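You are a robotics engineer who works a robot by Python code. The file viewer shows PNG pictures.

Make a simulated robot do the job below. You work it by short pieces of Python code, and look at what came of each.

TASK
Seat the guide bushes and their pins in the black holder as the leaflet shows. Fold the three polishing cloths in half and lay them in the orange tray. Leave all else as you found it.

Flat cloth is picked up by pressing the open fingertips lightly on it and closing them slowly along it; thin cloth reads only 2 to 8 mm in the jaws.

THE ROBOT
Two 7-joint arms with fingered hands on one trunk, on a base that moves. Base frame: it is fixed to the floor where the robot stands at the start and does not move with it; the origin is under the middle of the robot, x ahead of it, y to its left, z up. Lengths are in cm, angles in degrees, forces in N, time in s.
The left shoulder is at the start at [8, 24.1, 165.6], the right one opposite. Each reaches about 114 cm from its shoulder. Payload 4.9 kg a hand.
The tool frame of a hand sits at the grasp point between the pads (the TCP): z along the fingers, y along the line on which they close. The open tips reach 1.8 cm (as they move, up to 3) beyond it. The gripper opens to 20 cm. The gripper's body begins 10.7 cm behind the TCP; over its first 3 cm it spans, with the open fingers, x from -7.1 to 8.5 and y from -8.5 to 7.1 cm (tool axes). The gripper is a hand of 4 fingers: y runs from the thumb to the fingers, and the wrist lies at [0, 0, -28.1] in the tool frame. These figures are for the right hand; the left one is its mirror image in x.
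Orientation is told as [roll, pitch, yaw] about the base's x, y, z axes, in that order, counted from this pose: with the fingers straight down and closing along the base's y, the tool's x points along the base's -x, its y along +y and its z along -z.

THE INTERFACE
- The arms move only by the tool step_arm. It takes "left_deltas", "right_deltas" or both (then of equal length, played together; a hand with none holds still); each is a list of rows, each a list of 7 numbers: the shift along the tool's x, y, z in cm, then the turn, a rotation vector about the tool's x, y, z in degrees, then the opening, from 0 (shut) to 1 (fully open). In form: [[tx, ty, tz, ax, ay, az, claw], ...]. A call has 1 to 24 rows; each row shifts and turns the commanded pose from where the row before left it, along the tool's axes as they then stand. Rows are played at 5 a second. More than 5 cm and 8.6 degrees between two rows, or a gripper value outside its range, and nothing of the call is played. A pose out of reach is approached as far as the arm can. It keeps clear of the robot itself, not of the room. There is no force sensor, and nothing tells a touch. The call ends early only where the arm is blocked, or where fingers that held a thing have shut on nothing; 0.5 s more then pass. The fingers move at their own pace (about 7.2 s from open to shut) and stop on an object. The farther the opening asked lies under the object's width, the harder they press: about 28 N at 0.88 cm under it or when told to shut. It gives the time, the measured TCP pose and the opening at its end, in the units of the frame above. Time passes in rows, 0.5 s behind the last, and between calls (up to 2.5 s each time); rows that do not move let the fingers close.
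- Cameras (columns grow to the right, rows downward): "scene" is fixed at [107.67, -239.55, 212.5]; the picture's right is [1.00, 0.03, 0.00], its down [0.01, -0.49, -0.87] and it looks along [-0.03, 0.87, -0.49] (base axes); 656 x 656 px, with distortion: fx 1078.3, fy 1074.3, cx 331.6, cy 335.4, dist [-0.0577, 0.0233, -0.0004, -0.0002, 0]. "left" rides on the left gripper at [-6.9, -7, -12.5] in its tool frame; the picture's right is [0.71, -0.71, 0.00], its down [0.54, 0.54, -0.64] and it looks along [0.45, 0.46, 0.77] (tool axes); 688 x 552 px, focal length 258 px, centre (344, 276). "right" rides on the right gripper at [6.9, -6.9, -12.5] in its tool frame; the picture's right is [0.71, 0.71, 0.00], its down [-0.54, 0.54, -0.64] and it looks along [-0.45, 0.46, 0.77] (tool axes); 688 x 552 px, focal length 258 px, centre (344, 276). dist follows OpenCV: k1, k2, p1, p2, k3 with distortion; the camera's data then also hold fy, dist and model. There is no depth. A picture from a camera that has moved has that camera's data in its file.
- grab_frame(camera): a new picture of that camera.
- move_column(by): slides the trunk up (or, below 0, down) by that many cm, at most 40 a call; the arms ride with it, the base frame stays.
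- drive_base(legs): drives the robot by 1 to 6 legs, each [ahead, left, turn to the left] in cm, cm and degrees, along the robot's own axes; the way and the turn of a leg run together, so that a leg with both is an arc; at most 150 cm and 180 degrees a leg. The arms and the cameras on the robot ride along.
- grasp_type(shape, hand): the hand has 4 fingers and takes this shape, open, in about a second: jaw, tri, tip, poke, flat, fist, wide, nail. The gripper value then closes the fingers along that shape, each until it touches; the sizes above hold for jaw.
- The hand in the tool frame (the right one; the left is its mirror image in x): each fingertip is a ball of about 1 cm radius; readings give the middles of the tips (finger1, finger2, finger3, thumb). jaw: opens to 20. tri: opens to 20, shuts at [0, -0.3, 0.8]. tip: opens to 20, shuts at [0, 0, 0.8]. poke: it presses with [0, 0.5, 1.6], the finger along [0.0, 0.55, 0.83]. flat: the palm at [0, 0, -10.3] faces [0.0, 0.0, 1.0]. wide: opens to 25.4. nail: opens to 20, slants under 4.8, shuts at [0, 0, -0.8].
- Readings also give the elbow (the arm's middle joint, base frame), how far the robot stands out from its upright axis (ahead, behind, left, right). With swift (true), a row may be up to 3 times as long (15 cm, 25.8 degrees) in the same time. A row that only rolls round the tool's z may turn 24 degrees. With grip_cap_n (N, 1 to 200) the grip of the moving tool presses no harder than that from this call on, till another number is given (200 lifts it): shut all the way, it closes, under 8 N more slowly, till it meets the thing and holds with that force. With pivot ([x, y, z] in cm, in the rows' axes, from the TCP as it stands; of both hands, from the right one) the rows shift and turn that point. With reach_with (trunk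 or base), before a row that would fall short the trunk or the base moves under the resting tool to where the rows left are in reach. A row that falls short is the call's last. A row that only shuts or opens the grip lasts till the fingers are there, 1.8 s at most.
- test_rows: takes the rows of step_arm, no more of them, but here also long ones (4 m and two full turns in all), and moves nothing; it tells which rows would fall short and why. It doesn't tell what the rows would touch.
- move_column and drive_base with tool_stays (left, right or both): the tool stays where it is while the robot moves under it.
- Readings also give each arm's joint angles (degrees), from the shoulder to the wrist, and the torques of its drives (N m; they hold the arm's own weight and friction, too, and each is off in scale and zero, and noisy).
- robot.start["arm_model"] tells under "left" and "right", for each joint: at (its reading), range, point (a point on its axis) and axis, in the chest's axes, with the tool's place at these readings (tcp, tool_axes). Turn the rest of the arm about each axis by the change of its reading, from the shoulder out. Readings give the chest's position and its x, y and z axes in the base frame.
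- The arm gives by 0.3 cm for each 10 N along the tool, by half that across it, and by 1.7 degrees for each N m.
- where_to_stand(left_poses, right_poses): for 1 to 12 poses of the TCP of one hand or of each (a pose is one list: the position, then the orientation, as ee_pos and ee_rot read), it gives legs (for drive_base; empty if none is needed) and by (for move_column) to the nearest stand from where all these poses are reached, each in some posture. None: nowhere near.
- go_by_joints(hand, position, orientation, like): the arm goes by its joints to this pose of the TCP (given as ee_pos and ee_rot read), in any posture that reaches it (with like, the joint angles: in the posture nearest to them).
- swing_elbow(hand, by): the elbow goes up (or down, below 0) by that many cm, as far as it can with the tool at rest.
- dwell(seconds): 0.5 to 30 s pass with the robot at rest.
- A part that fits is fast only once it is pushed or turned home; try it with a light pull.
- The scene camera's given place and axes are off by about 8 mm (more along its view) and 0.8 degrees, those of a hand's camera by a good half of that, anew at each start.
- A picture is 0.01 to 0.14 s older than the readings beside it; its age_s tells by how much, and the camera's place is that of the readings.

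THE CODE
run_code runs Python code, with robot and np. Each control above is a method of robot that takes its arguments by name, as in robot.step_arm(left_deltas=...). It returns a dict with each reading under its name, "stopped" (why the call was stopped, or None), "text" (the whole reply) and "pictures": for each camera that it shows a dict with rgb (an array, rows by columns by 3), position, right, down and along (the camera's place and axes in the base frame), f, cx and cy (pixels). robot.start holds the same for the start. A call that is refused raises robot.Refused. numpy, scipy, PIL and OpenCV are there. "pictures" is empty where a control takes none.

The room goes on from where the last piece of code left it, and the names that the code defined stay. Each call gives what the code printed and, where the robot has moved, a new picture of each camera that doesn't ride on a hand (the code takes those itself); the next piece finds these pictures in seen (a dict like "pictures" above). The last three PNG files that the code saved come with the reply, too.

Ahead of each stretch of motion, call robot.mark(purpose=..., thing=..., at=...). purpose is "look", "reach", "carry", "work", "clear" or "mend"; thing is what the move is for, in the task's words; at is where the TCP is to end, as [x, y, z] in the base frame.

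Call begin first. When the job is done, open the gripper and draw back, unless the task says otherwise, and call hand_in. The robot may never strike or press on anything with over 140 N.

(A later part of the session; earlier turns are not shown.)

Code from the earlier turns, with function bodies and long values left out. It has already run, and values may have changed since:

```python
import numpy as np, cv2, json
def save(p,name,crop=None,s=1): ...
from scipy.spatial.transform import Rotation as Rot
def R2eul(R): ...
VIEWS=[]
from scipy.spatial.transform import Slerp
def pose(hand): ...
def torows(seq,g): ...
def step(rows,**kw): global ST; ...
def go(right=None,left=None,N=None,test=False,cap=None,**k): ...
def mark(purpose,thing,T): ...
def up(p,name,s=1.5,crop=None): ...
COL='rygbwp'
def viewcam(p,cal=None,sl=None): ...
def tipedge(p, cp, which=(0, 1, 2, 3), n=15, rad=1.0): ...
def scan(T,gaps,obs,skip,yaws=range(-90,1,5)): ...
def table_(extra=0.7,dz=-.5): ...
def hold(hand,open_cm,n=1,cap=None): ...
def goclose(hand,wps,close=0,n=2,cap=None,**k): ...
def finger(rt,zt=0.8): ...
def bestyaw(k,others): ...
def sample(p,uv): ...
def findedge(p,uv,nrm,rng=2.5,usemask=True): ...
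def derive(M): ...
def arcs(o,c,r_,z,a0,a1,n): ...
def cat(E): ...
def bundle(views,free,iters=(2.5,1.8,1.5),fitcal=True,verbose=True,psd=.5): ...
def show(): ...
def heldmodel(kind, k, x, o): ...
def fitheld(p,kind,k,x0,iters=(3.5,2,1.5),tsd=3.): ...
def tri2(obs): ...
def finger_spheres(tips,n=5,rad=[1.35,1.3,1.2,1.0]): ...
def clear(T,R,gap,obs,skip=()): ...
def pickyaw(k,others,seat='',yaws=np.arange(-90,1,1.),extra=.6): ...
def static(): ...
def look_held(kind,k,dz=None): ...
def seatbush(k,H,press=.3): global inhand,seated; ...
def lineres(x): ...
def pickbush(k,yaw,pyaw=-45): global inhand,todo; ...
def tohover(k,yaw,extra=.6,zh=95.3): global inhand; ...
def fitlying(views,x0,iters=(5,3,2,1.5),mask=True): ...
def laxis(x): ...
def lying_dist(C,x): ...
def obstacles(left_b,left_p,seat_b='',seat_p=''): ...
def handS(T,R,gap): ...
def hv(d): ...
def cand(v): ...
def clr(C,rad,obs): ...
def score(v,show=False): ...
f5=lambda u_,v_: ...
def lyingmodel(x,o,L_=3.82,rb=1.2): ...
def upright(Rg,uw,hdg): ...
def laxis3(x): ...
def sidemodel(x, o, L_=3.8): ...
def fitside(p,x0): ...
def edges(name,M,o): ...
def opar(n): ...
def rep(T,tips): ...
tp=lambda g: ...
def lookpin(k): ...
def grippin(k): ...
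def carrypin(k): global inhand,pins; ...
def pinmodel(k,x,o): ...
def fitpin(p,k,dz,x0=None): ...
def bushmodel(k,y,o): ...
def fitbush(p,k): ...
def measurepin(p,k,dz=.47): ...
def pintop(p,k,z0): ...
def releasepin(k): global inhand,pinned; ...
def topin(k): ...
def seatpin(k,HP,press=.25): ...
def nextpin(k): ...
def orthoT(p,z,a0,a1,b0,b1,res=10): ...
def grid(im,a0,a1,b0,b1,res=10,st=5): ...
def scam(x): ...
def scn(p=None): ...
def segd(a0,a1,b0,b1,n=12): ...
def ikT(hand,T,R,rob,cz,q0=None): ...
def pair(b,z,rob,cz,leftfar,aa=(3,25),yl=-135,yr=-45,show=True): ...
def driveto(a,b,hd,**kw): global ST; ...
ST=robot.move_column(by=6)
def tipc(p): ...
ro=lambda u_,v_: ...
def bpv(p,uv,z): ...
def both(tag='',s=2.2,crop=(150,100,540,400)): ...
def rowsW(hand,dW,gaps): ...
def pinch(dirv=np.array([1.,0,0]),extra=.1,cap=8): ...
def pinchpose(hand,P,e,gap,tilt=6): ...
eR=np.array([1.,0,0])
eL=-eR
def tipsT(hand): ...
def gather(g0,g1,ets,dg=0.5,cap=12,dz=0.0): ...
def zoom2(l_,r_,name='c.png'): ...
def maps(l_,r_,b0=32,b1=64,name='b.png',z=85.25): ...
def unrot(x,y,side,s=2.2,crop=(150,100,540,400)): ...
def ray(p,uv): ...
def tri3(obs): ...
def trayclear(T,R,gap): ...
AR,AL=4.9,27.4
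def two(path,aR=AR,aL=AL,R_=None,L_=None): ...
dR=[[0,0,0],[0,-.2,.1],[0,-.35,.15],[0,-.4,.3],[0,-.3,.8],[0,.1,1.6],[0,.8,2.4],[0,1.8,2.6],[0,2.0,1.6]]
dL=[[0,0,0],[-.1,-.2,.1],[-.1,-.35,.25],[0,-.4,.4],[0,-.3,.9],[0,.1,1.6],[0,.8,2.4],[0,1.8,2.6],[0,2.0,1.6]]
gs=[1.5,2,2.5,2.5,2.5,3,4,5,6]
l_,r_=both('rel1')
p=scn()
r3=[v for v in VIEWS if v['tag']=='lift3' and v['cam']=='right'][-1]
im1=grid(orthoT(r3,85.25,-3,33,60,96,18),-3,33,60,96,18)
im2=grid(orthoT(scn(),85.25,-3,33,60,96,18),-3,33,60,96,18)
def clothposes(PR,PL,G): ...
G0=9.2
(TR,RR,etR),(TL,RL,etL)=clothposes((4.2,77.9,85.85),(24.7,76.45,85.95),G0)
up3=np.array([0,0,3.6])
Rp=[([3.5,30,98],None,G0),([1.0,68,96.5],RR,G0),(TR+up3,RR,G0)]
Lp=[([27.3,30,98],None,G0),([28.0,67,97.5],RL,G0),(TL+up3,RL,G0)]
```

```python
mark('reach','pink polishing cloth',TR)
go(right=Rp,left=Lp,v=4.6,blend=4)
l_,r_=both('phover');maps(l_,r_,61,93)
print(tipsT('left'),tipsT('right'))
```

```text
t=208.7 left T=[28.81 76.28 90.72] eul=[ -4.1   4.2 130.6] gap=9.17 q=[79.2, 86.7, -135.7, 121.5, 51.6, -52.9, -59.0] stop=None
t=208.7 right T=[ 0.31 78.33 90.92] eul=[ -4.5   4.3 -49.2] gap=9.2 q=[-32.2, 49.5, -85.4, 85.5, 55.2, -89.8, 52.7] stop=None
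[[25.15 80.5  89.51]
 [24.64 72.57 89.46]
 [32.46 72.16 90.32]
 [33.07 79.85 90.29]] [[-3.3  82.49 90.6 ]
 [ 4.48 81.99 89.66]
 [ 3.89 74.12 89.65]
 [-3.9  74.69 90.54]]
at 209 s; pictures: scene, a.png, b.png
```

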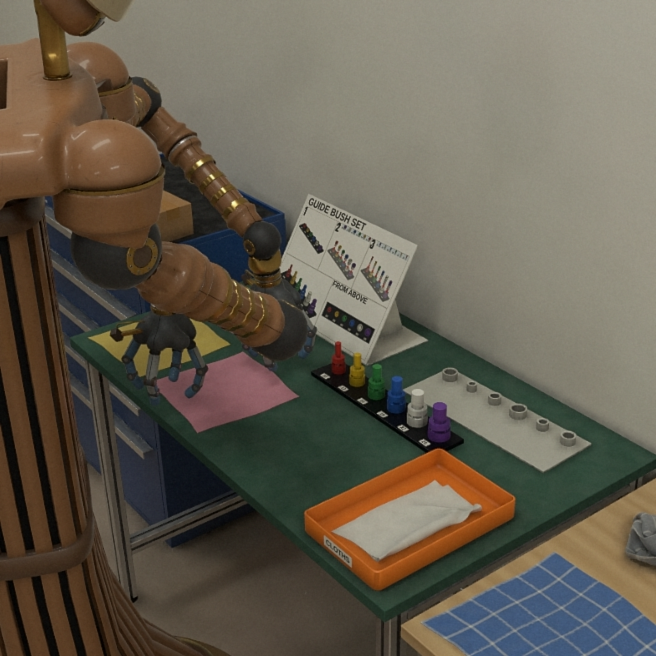

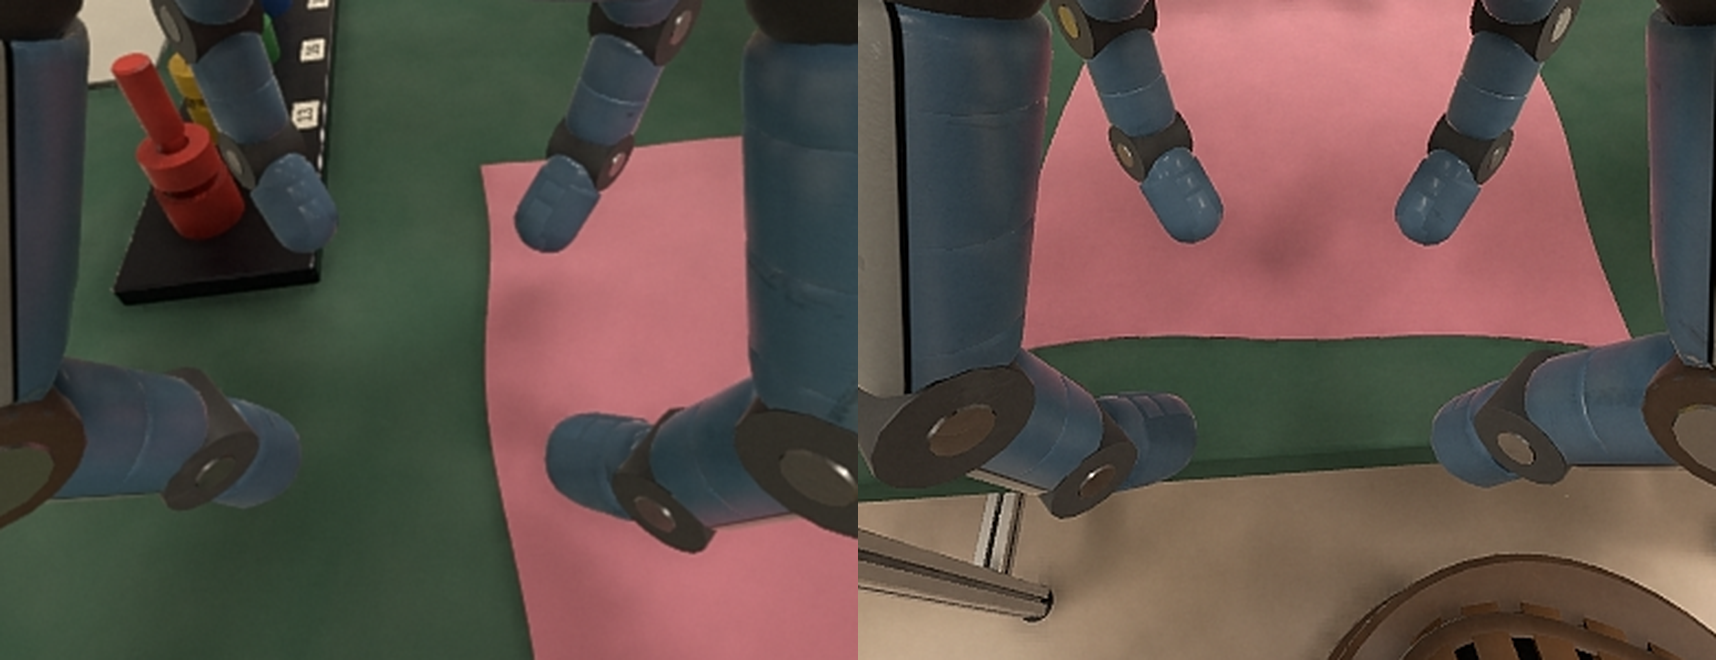

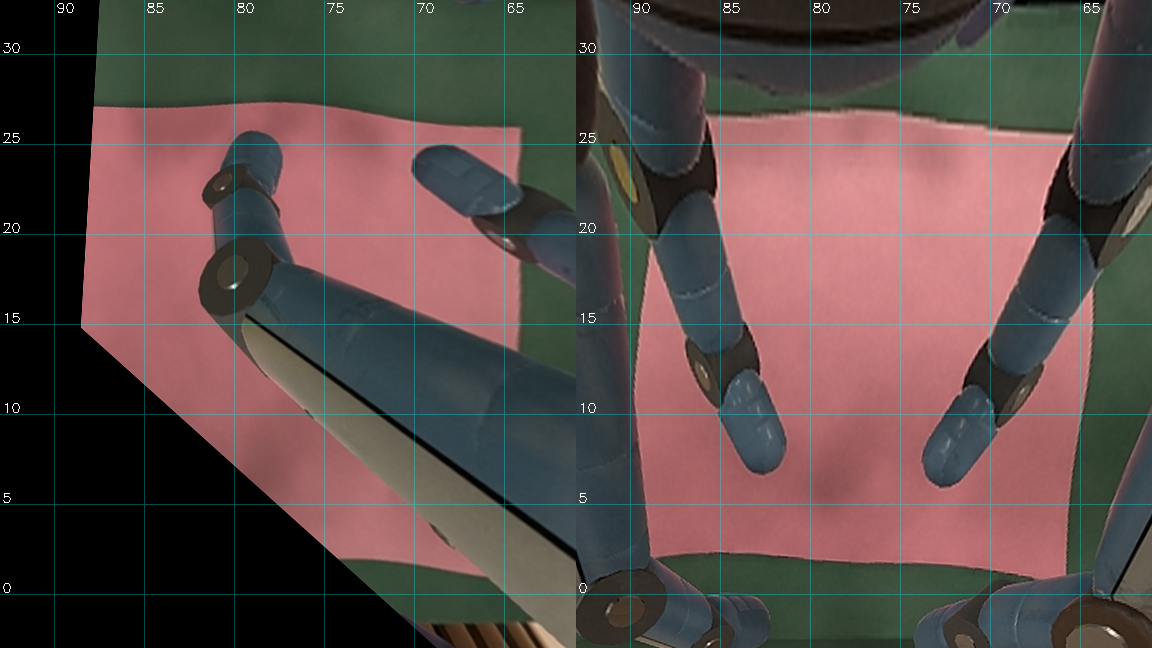

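```python
print('holder corner',bpv(l_,unrot(318,267,'left'),86.15))
(TR,RR,etR),(TL,RL,etL)=clothposes((4.2,78.05,85.85),(24.7,76.5,85.92),G0)
mark('reach','pink polishing cloth',TR)
go(right=[(TR,RR)],left=[(TL,RL)],v=1.3)
print(TR,TL);print(tipsT('left'),tipsT('right'))
l_,r_=both('pdown');maps(l_,r_,61,93)
```

```text
holder corner [33.32 70.23 86.15]
t=210.0 left T=[28.49 76.26 87.33] eul=[ -3.9   4.  130.6] gap=9.19 q=[81.1, 80.9, -135.6, 117.8, 49.3, -54.8, -62.3] stop=None
t=210.0 right T=[ 0.39 78.41 87.26] eul=[ -4.    4.2 -49.1] gap=9.2 q=[-32.9, 47.8, -86.4, 81.6, 53.3, -86.2, 50.8] stop=None
[ 0.36 78.34 87.06] [28.54 76.21 87.13]
[[25.08 80.56 86.14]
 [24.48 72.67 86.17]
 [32.13 72.14 86.91]
 [32.75 79.83 86.88]] [[-3.22 82.58 86.93]
 [ 4.38 82.12 86.13]
 [ 3.96 74.3  86.25]
 [-3.81 74.78 86.84]]
at 210 s; pictures: scene, a.png, b.png
```

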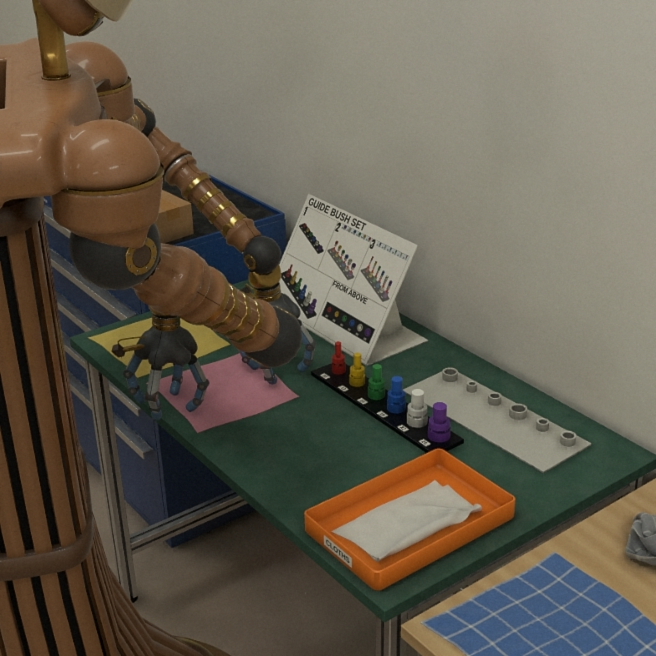

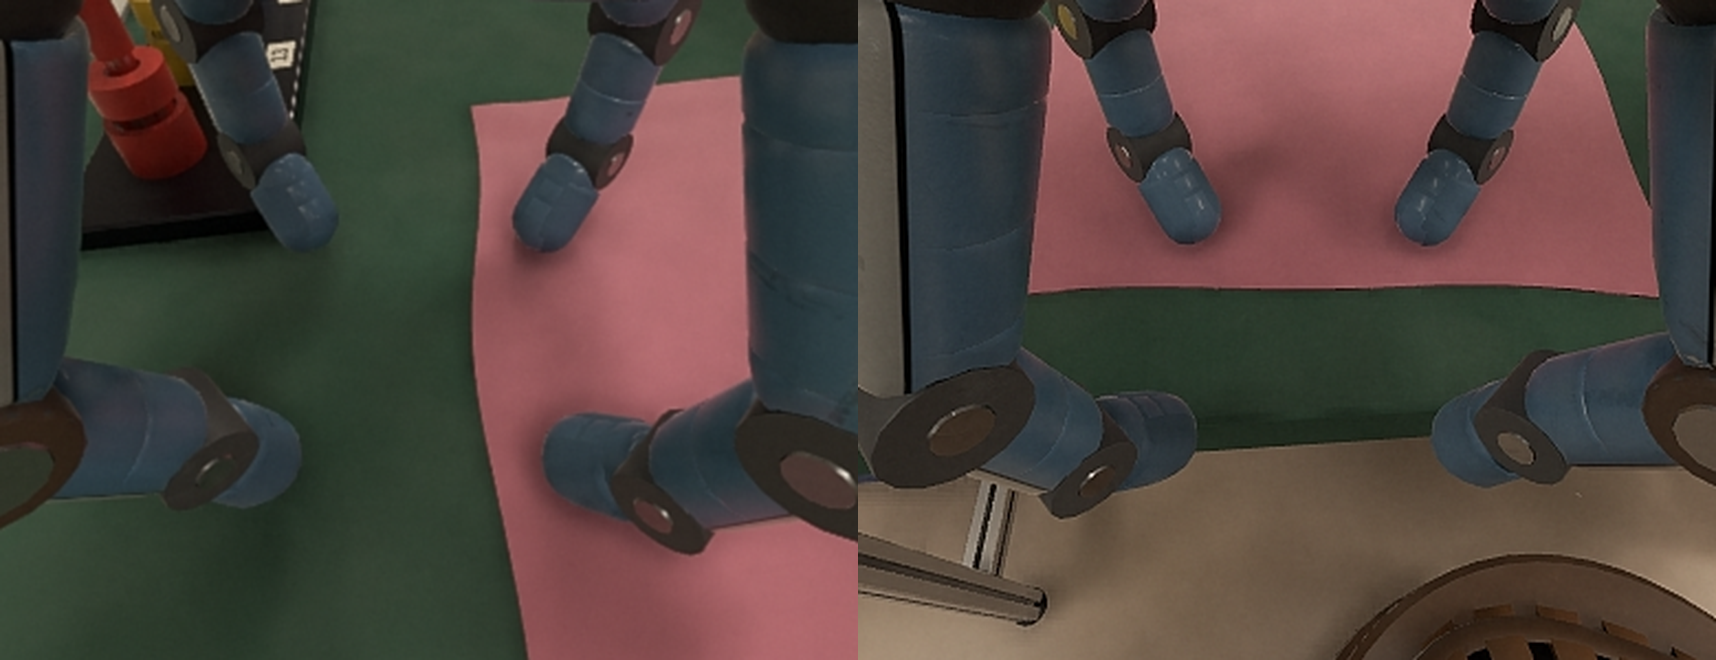

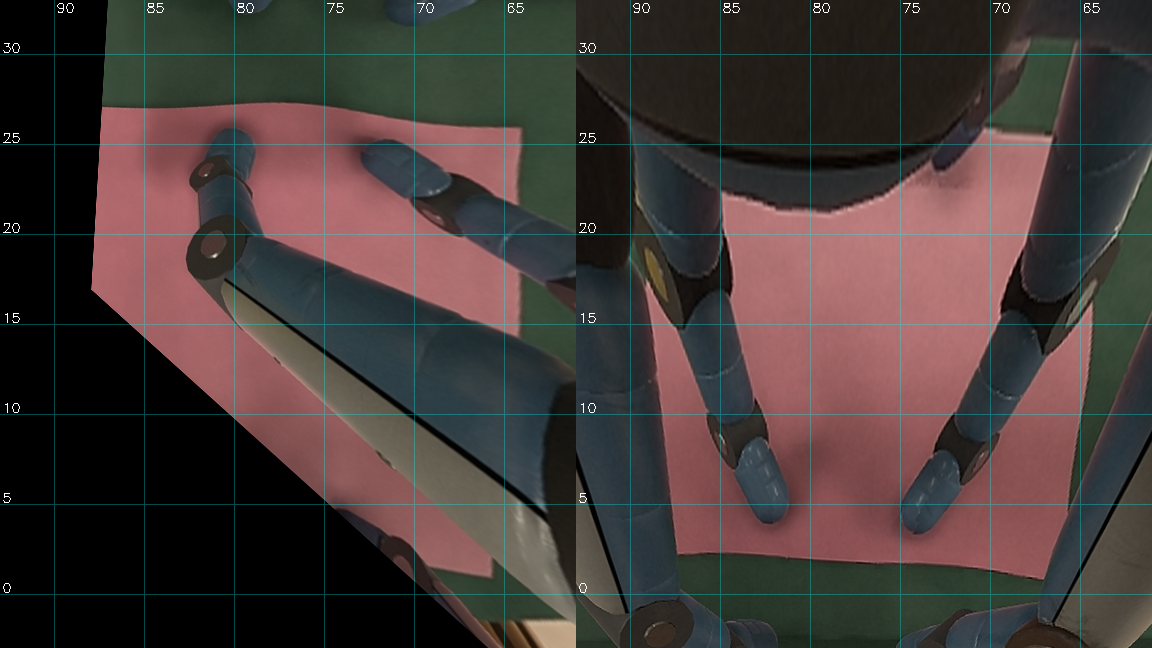

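```python
mark('work','pink polishing cloth',TR+[2.8,-.2,-.4])
gather(9.2,4.7,{'left':etL,'right':etR},dz=-.1)
print(tipsT('left'),tipsT('right'))
print(ST['left_fingertips'],ST['right_fingertips'])
l_,r_=both('pg1');maps(l_,r_,61,93)
p=scn();save(grid(orthoT(p,85.25,-3,33,61,93,18),-3,33,61,93,18),'s.png')
```

```text
t=213.1 left T=[26.98 76.36 87.07] eul=[ -4.2   4.2 130.6] gap=4.78 q=[82.4, 80.4, -136.8, 119.6, 46.5, -55.3, -60.7] stop=None
t=213.1 right T=[ 1.83 78.17 86.93] eul=[ -4.1   4.4 -49.1] gap=4.65 q=[-32.5, 47.9, -85.9, 80.1, 53.7, -85.6, 48.8] stop=None
[[25.01 78.75 86.14]
 [24.74 74.35 86.15]
 [29.19 73.86 86.55]
 [29.6  78.58 86.54]] [[-0.42 80.64 86.44]
 [ 3.96 80.11 86.06]
 [ 3.65 76.09 86.15]
 [-0.7  76.01 86.33]]
[[-3.16, -0.01, 0.7], [0.0, 3.07, 0.7], [3.29, 0.0, 0.77], [-0.02, -3.39, 0.78]] [[3.29, -0.03, 0.75], [0.0, 2.93, 0.66], [-2.82, 0.05, 0.56], [-0.02, -3.28, 0.84]]
at 214 s; pictures: scene, a.png, b.png, s.png
```

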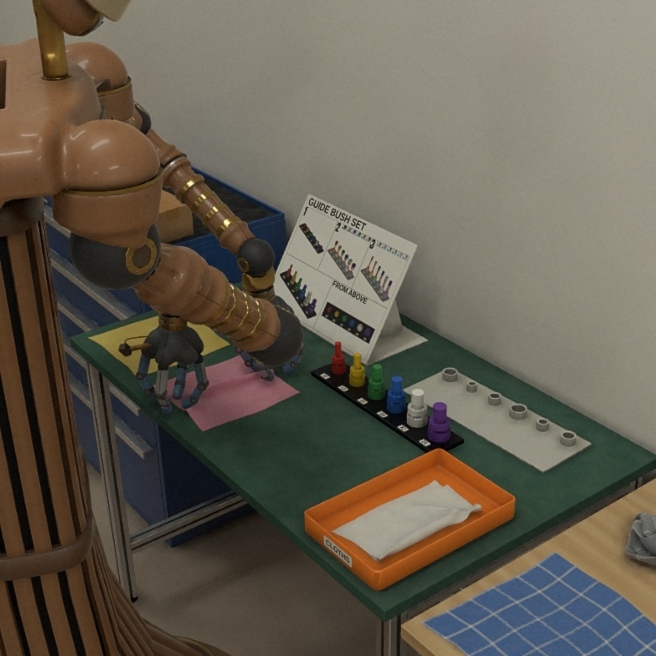

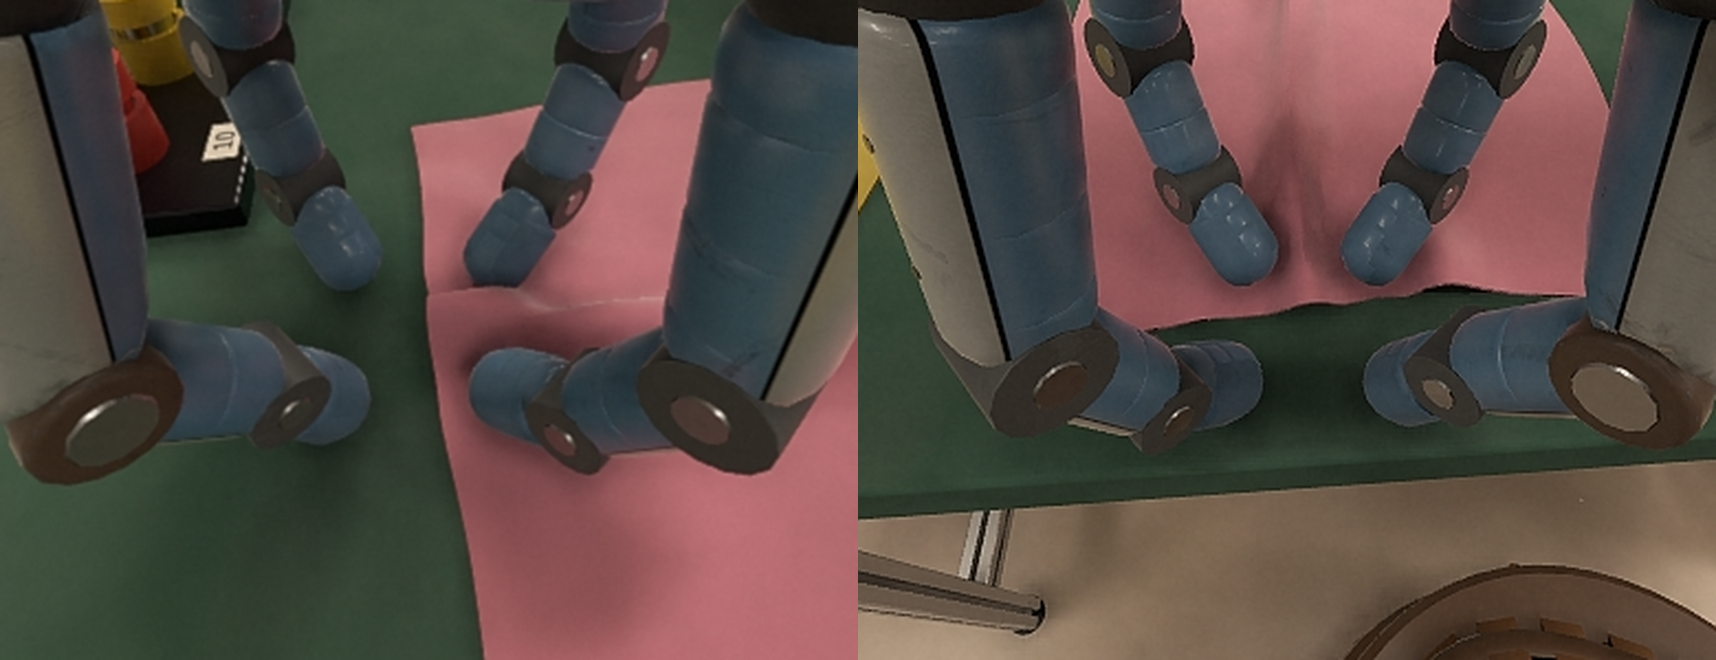

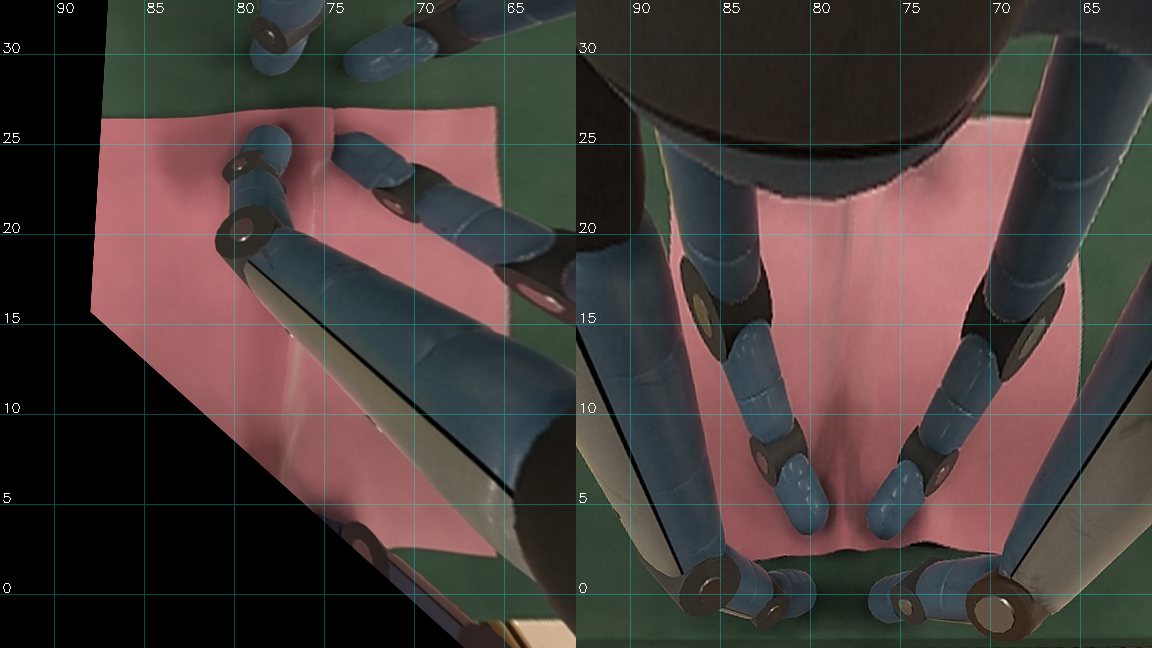

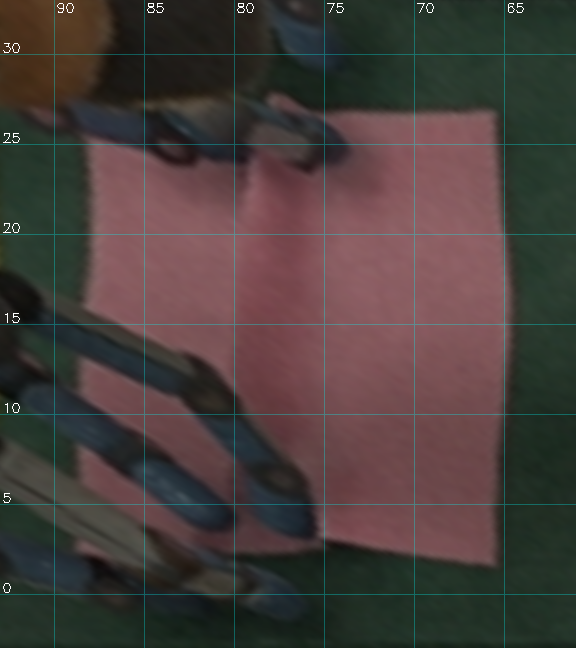

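```python
up(r_,'b.png',4,(200,200,470,330));up(l_,'c.png',4,(190,150,420,380))
save(p,'s.png',(110,320,320,440),5)
```

```text
at 214 s; pictures: b.png, c.png, s.png
```

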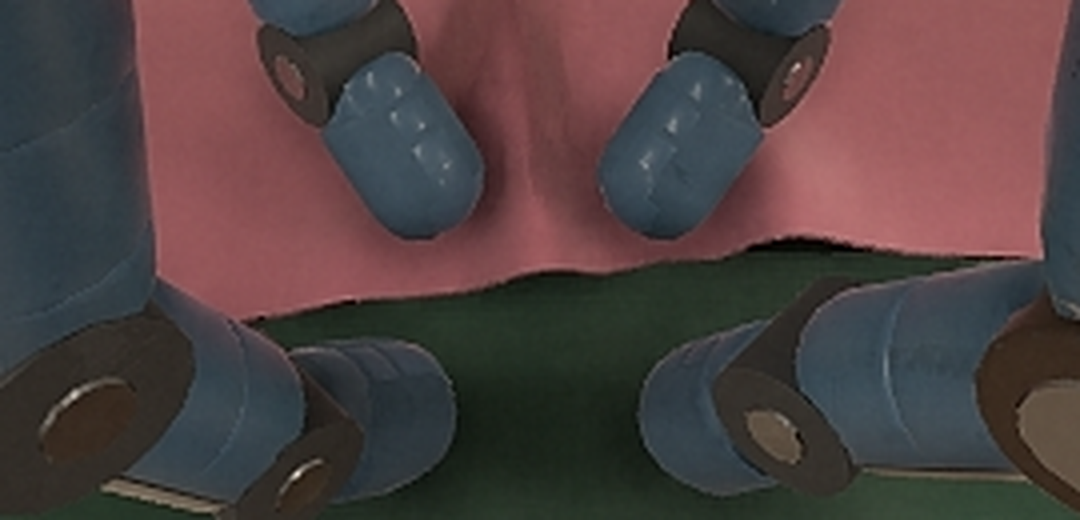

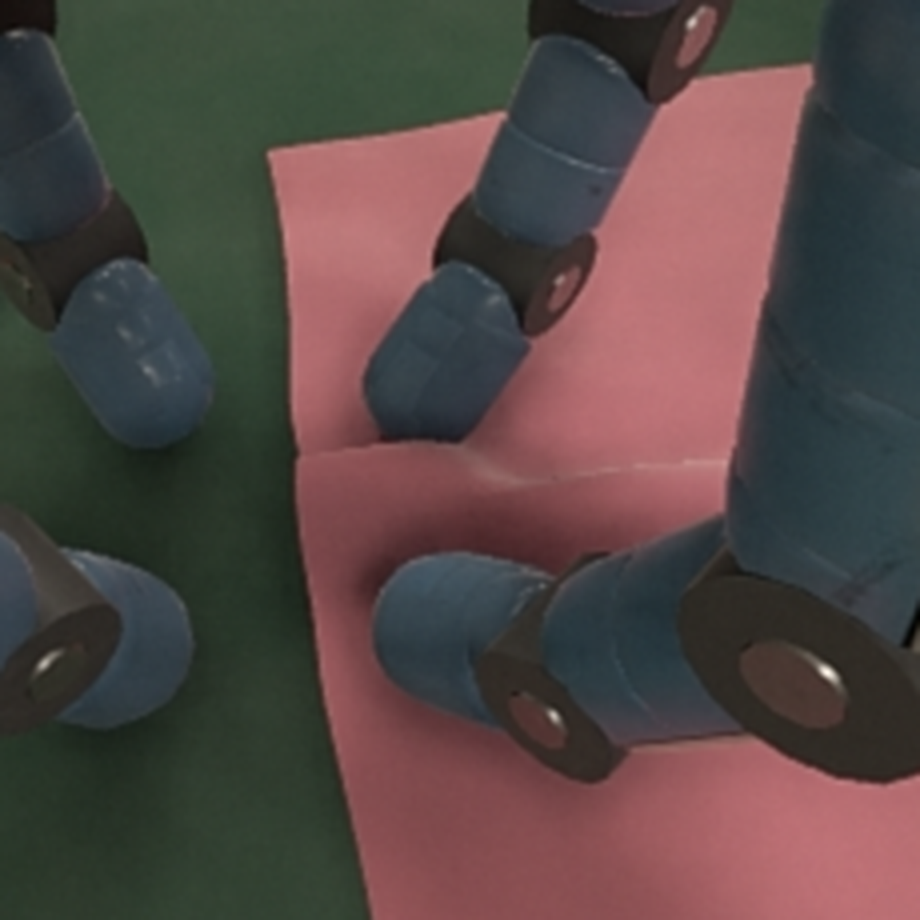

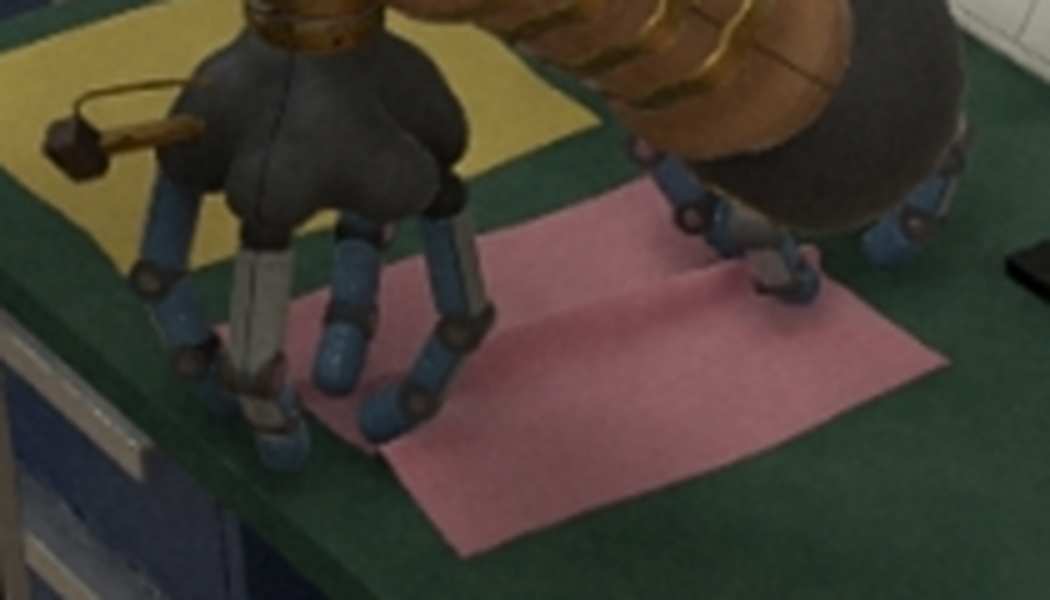

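```python
G1=8.0
TR,RR,etR=pinchpose('right',(5.3,77.1,85.85),np.array([1.,0,0]),G1)
mark('mend','pink polishing cloth',TR)
T0,R0_=pose('right');g0=ST['right_finger_gap']
seq=[(T0,R0_)];gs=[]
sl=Slerp([0,1],Rot.from_matrix([R0_,RR]))
prof=[(0,.45,4.7),(.1,.8,5.2),(.3,.9,5.8),(.5,.9,6.4),(.7,.9,7.0),(.9,.9,7.5),(1,.8,8),(1,.45,8),(1,.15,8),(1,0,8)]
for u,h,g in prof:
    seq.append((T0+(TR-T0)*u+[0,0,h],sl(u).as_matrix()));gs.append(g/20)
rows=torows(seq,gs)
# the commanded pose lies about 0.2 cm under the measured one while pressing
rows[0][:3]=[float(x) for x in np.array(rows[0][:3])+R0_.T@[0,0,.13]]
step({'right':rows})
print(TR,tipsT('right'))
l_,r_=both('pre');maps(l_,r_,61,93)
p=scn();save(grid(orthoT(p,85.25,-3,33,61,93,18),-3,33,61,93,18),'s.png')
```

```text
t=216.2 right T=[ 2.01 77.06 87.23] eul=[ -3.9   4.  -45.5] gap=8.0 q=[-30.9, 48.0, -86.9, 81.9, 53.4, -86.6, 45.7] stop=None
[ 1.87 77.1  87.02] [[-1.56 80.59 86.72]
 [ 5.35 80.58 86.07]
 [ 5.36 73.57 86.08]
 [-1.59 73.5  86.77]]
at 216 s; pictures: scene, a.png, b.png, s.png
```

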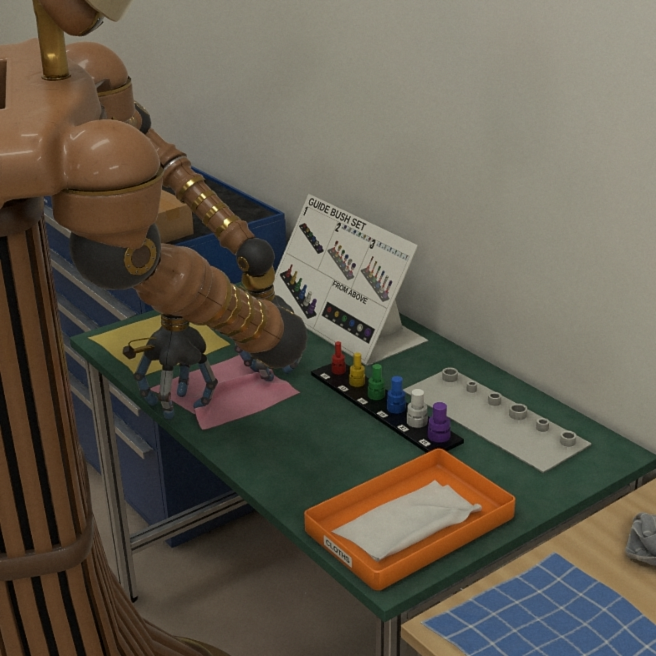

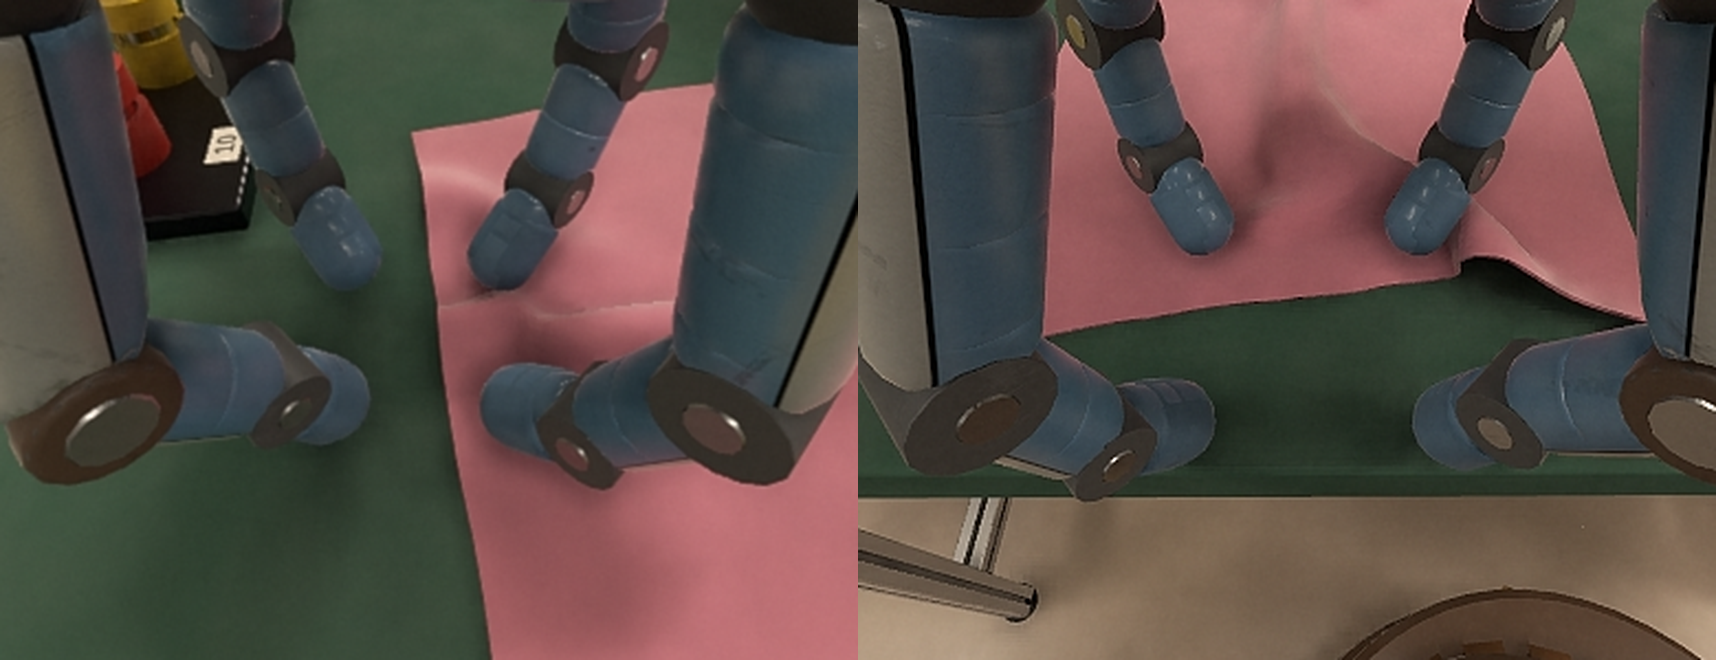

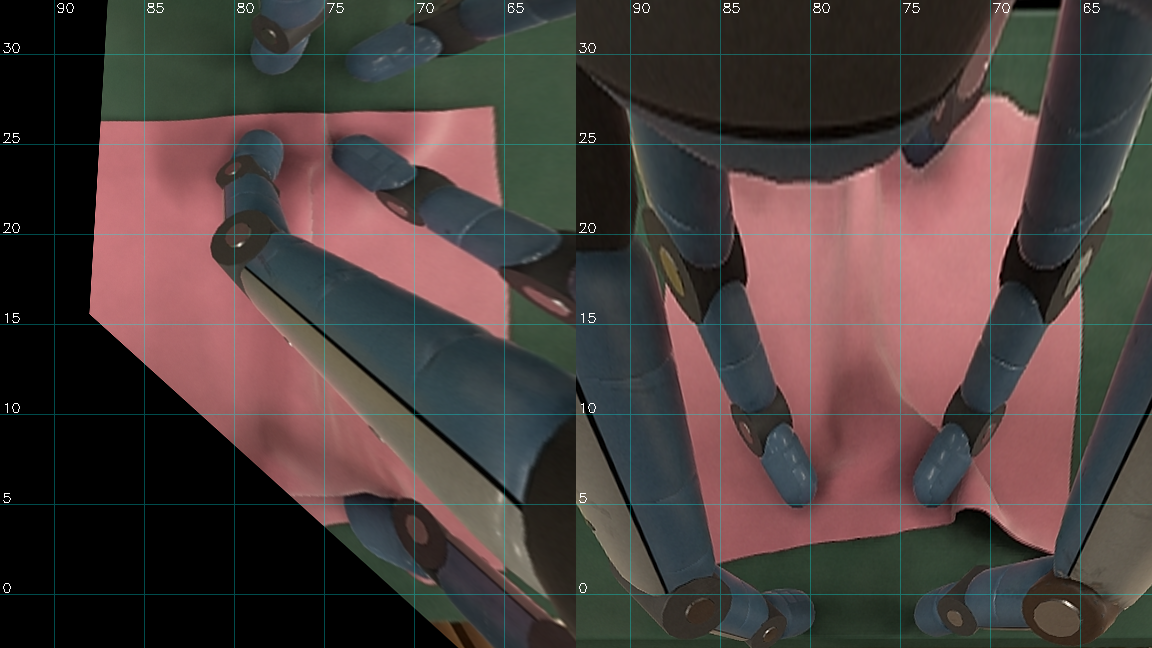

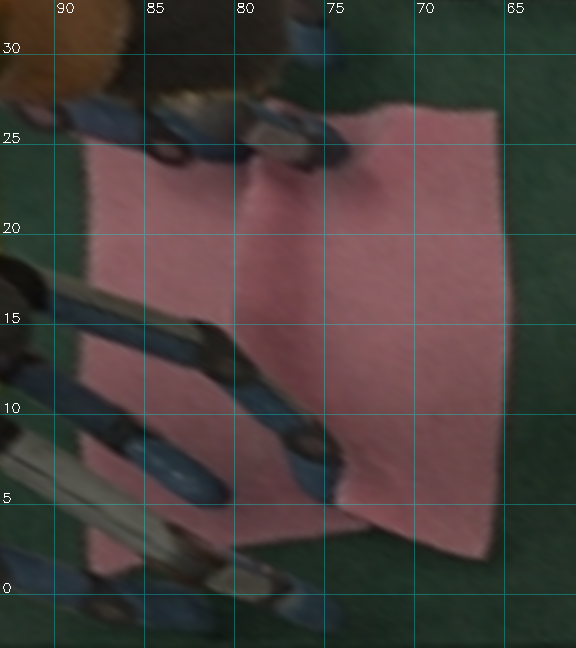

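```python
mark('mend','pink polishing cloth',[2.2,75.95,87.05])
step({'right':rowsW('right',[[0,0,.9],[0,0,1.0],[.1,-.3,.4]],[8,8,8])})
print(tipsT('right'))
l_,r_=both('pre2');maps(l_,r_,61,93)
p=scn();save(grid(orthoT(p,85.25,-3,33,61,93,18),-3,33,61,93,18),'s.png')
```

```text
t=217.3 right T=[ 2.08 76.77 89.21] eul=[ -4.2   4.3 -45.5] gap=7.98 q=[-29.9, 49.2, -86.9, 84.3, 54.9, -88.2, 46.6] stop=None
[[-1.49 80.3  88.73]
 [ 5.6  80.17 88.11]
 [ 5.59 73.27 87.95]
 [-1.52 73.21 88.78]]
at 217 s; pictures: scene, a.png, b.png, s.png
```

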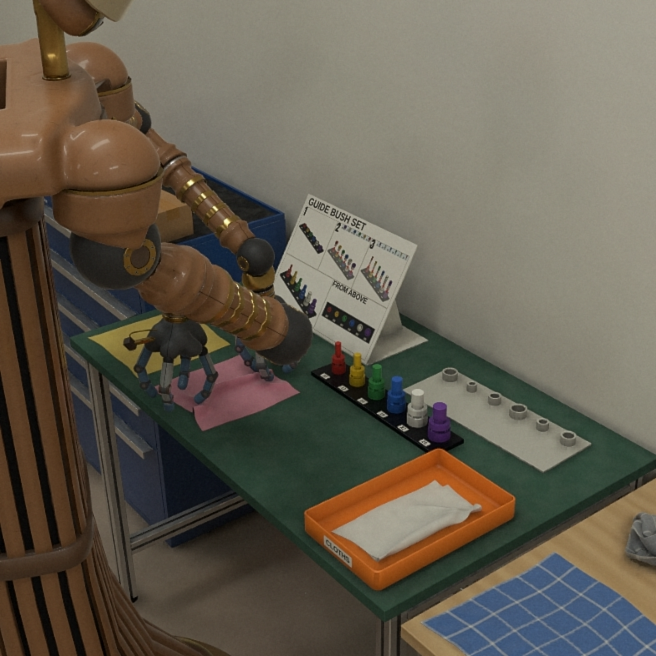

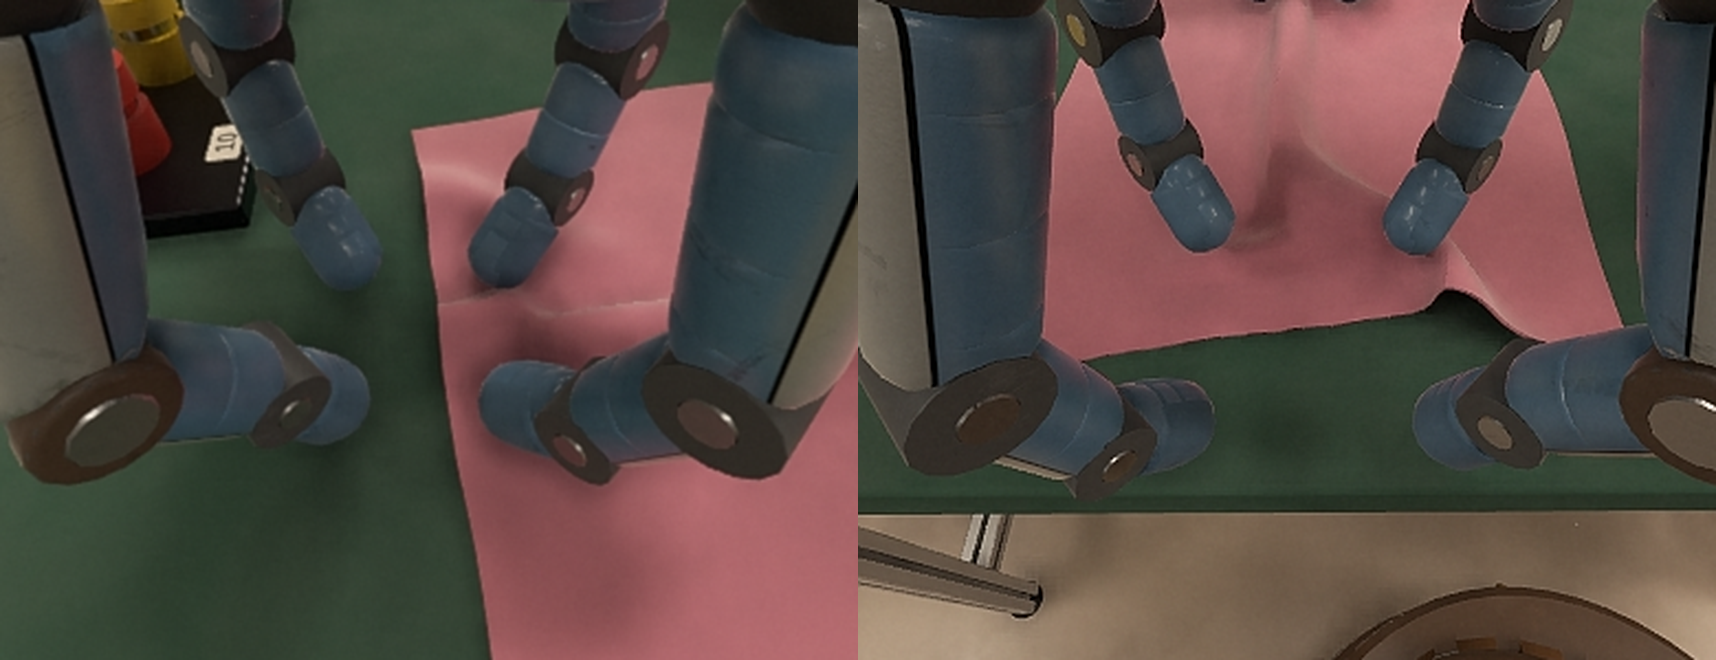

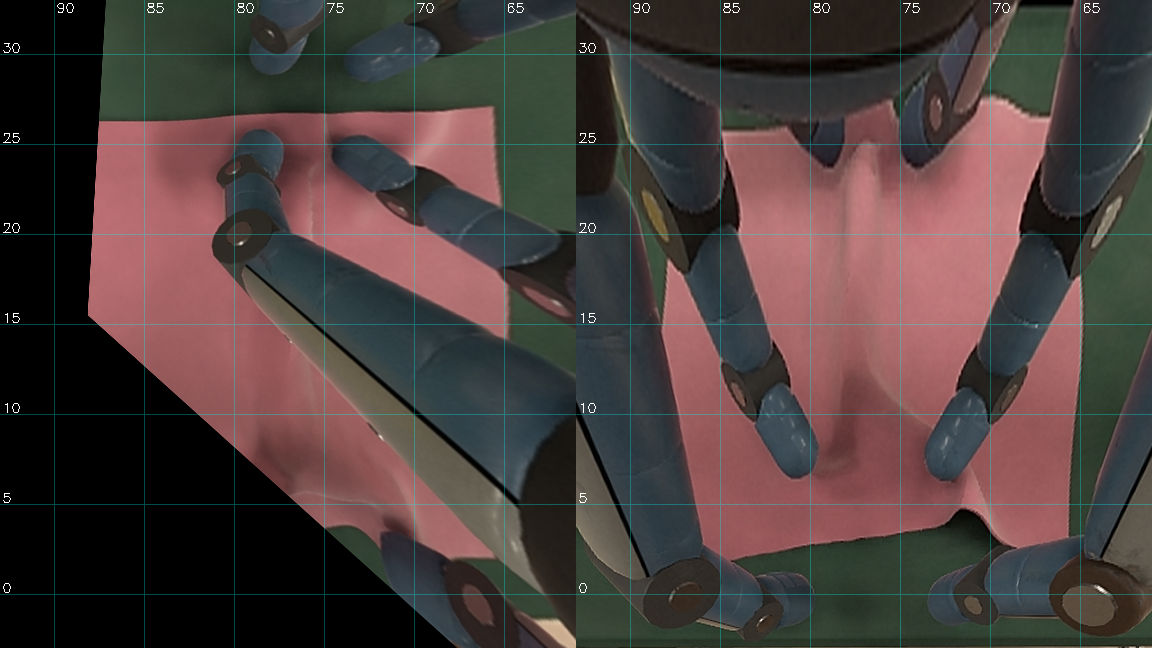

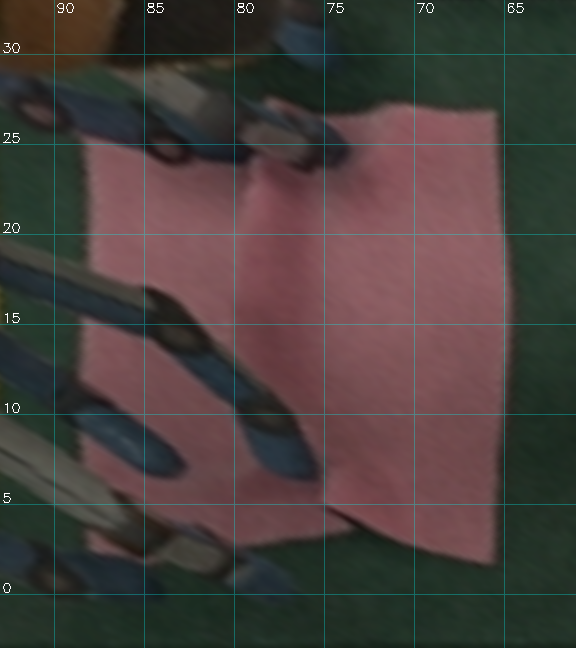

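```python
e5=np.array([np.cos(np.radians(4)),np.sin(np.radians(4)),0])
TR,RR,etR=pinchpose('right',(5.4,76.35,85.88),e5,G1)
mark('mend','pink polishing cloth',TR)
go(right=[(TR+[0,0,1.2],RR),(TR,RR)],v=1.0,blend=.5)
print(TR,tipsT('right'))
l0,r0=both('pre3')
mark('work','pink polishing cloth',TR+[2.3,.2,-.3])
gather(8.0,4.7,{'right':etR},dg=.41,dz=-.05)
print(tipsT('right'),tipsT('left'))
l_,r_=both('pg2');maps(r0,r_,61,93)
p=scn();save(grid(orthoT(p,85.25,-3,33,61,93,18),-3,33,61,93,18),'s.png')
```

```text
t=218.6 right T=[ 2.09 76.08 87.26] eul=[ -4.3   4.1 -41. ] gap=8.02 q=[-29.8, 48.6, -88.3, 82.7, 54.4, -86.8, 41.5] stop=None
[ 1.98 76.11 87.05] [[-1.74 79.31 86.76]
 [ 5.27 79.84 86.11]
 [ 5.62 72.88 86.12]
 [-1.22 72.24 86.84]]
t=220.7 right T=[ 3.17 76.22 87.07] eul=[ -4.    4.1 -41. ] gap=4.71 q=[-29.9, 48.9, -87.8, 81.3, 54.5, -86.2, 40.3] stop=None
[[ 0.74 78.26 86.62]
 [ 5.26 78.9  86.14]
 [ 5.44 74.08 86.21]
 [ 1.07 73.77 86.47]] [[24.9  78.87 86.15]
 [24.48 74.12 86.23]
 [29.1  73.83 86.7 ]
 [29.52 78.55 86.68]]
at 221 s; pictures: scene, a.png, b.png, s.png
```

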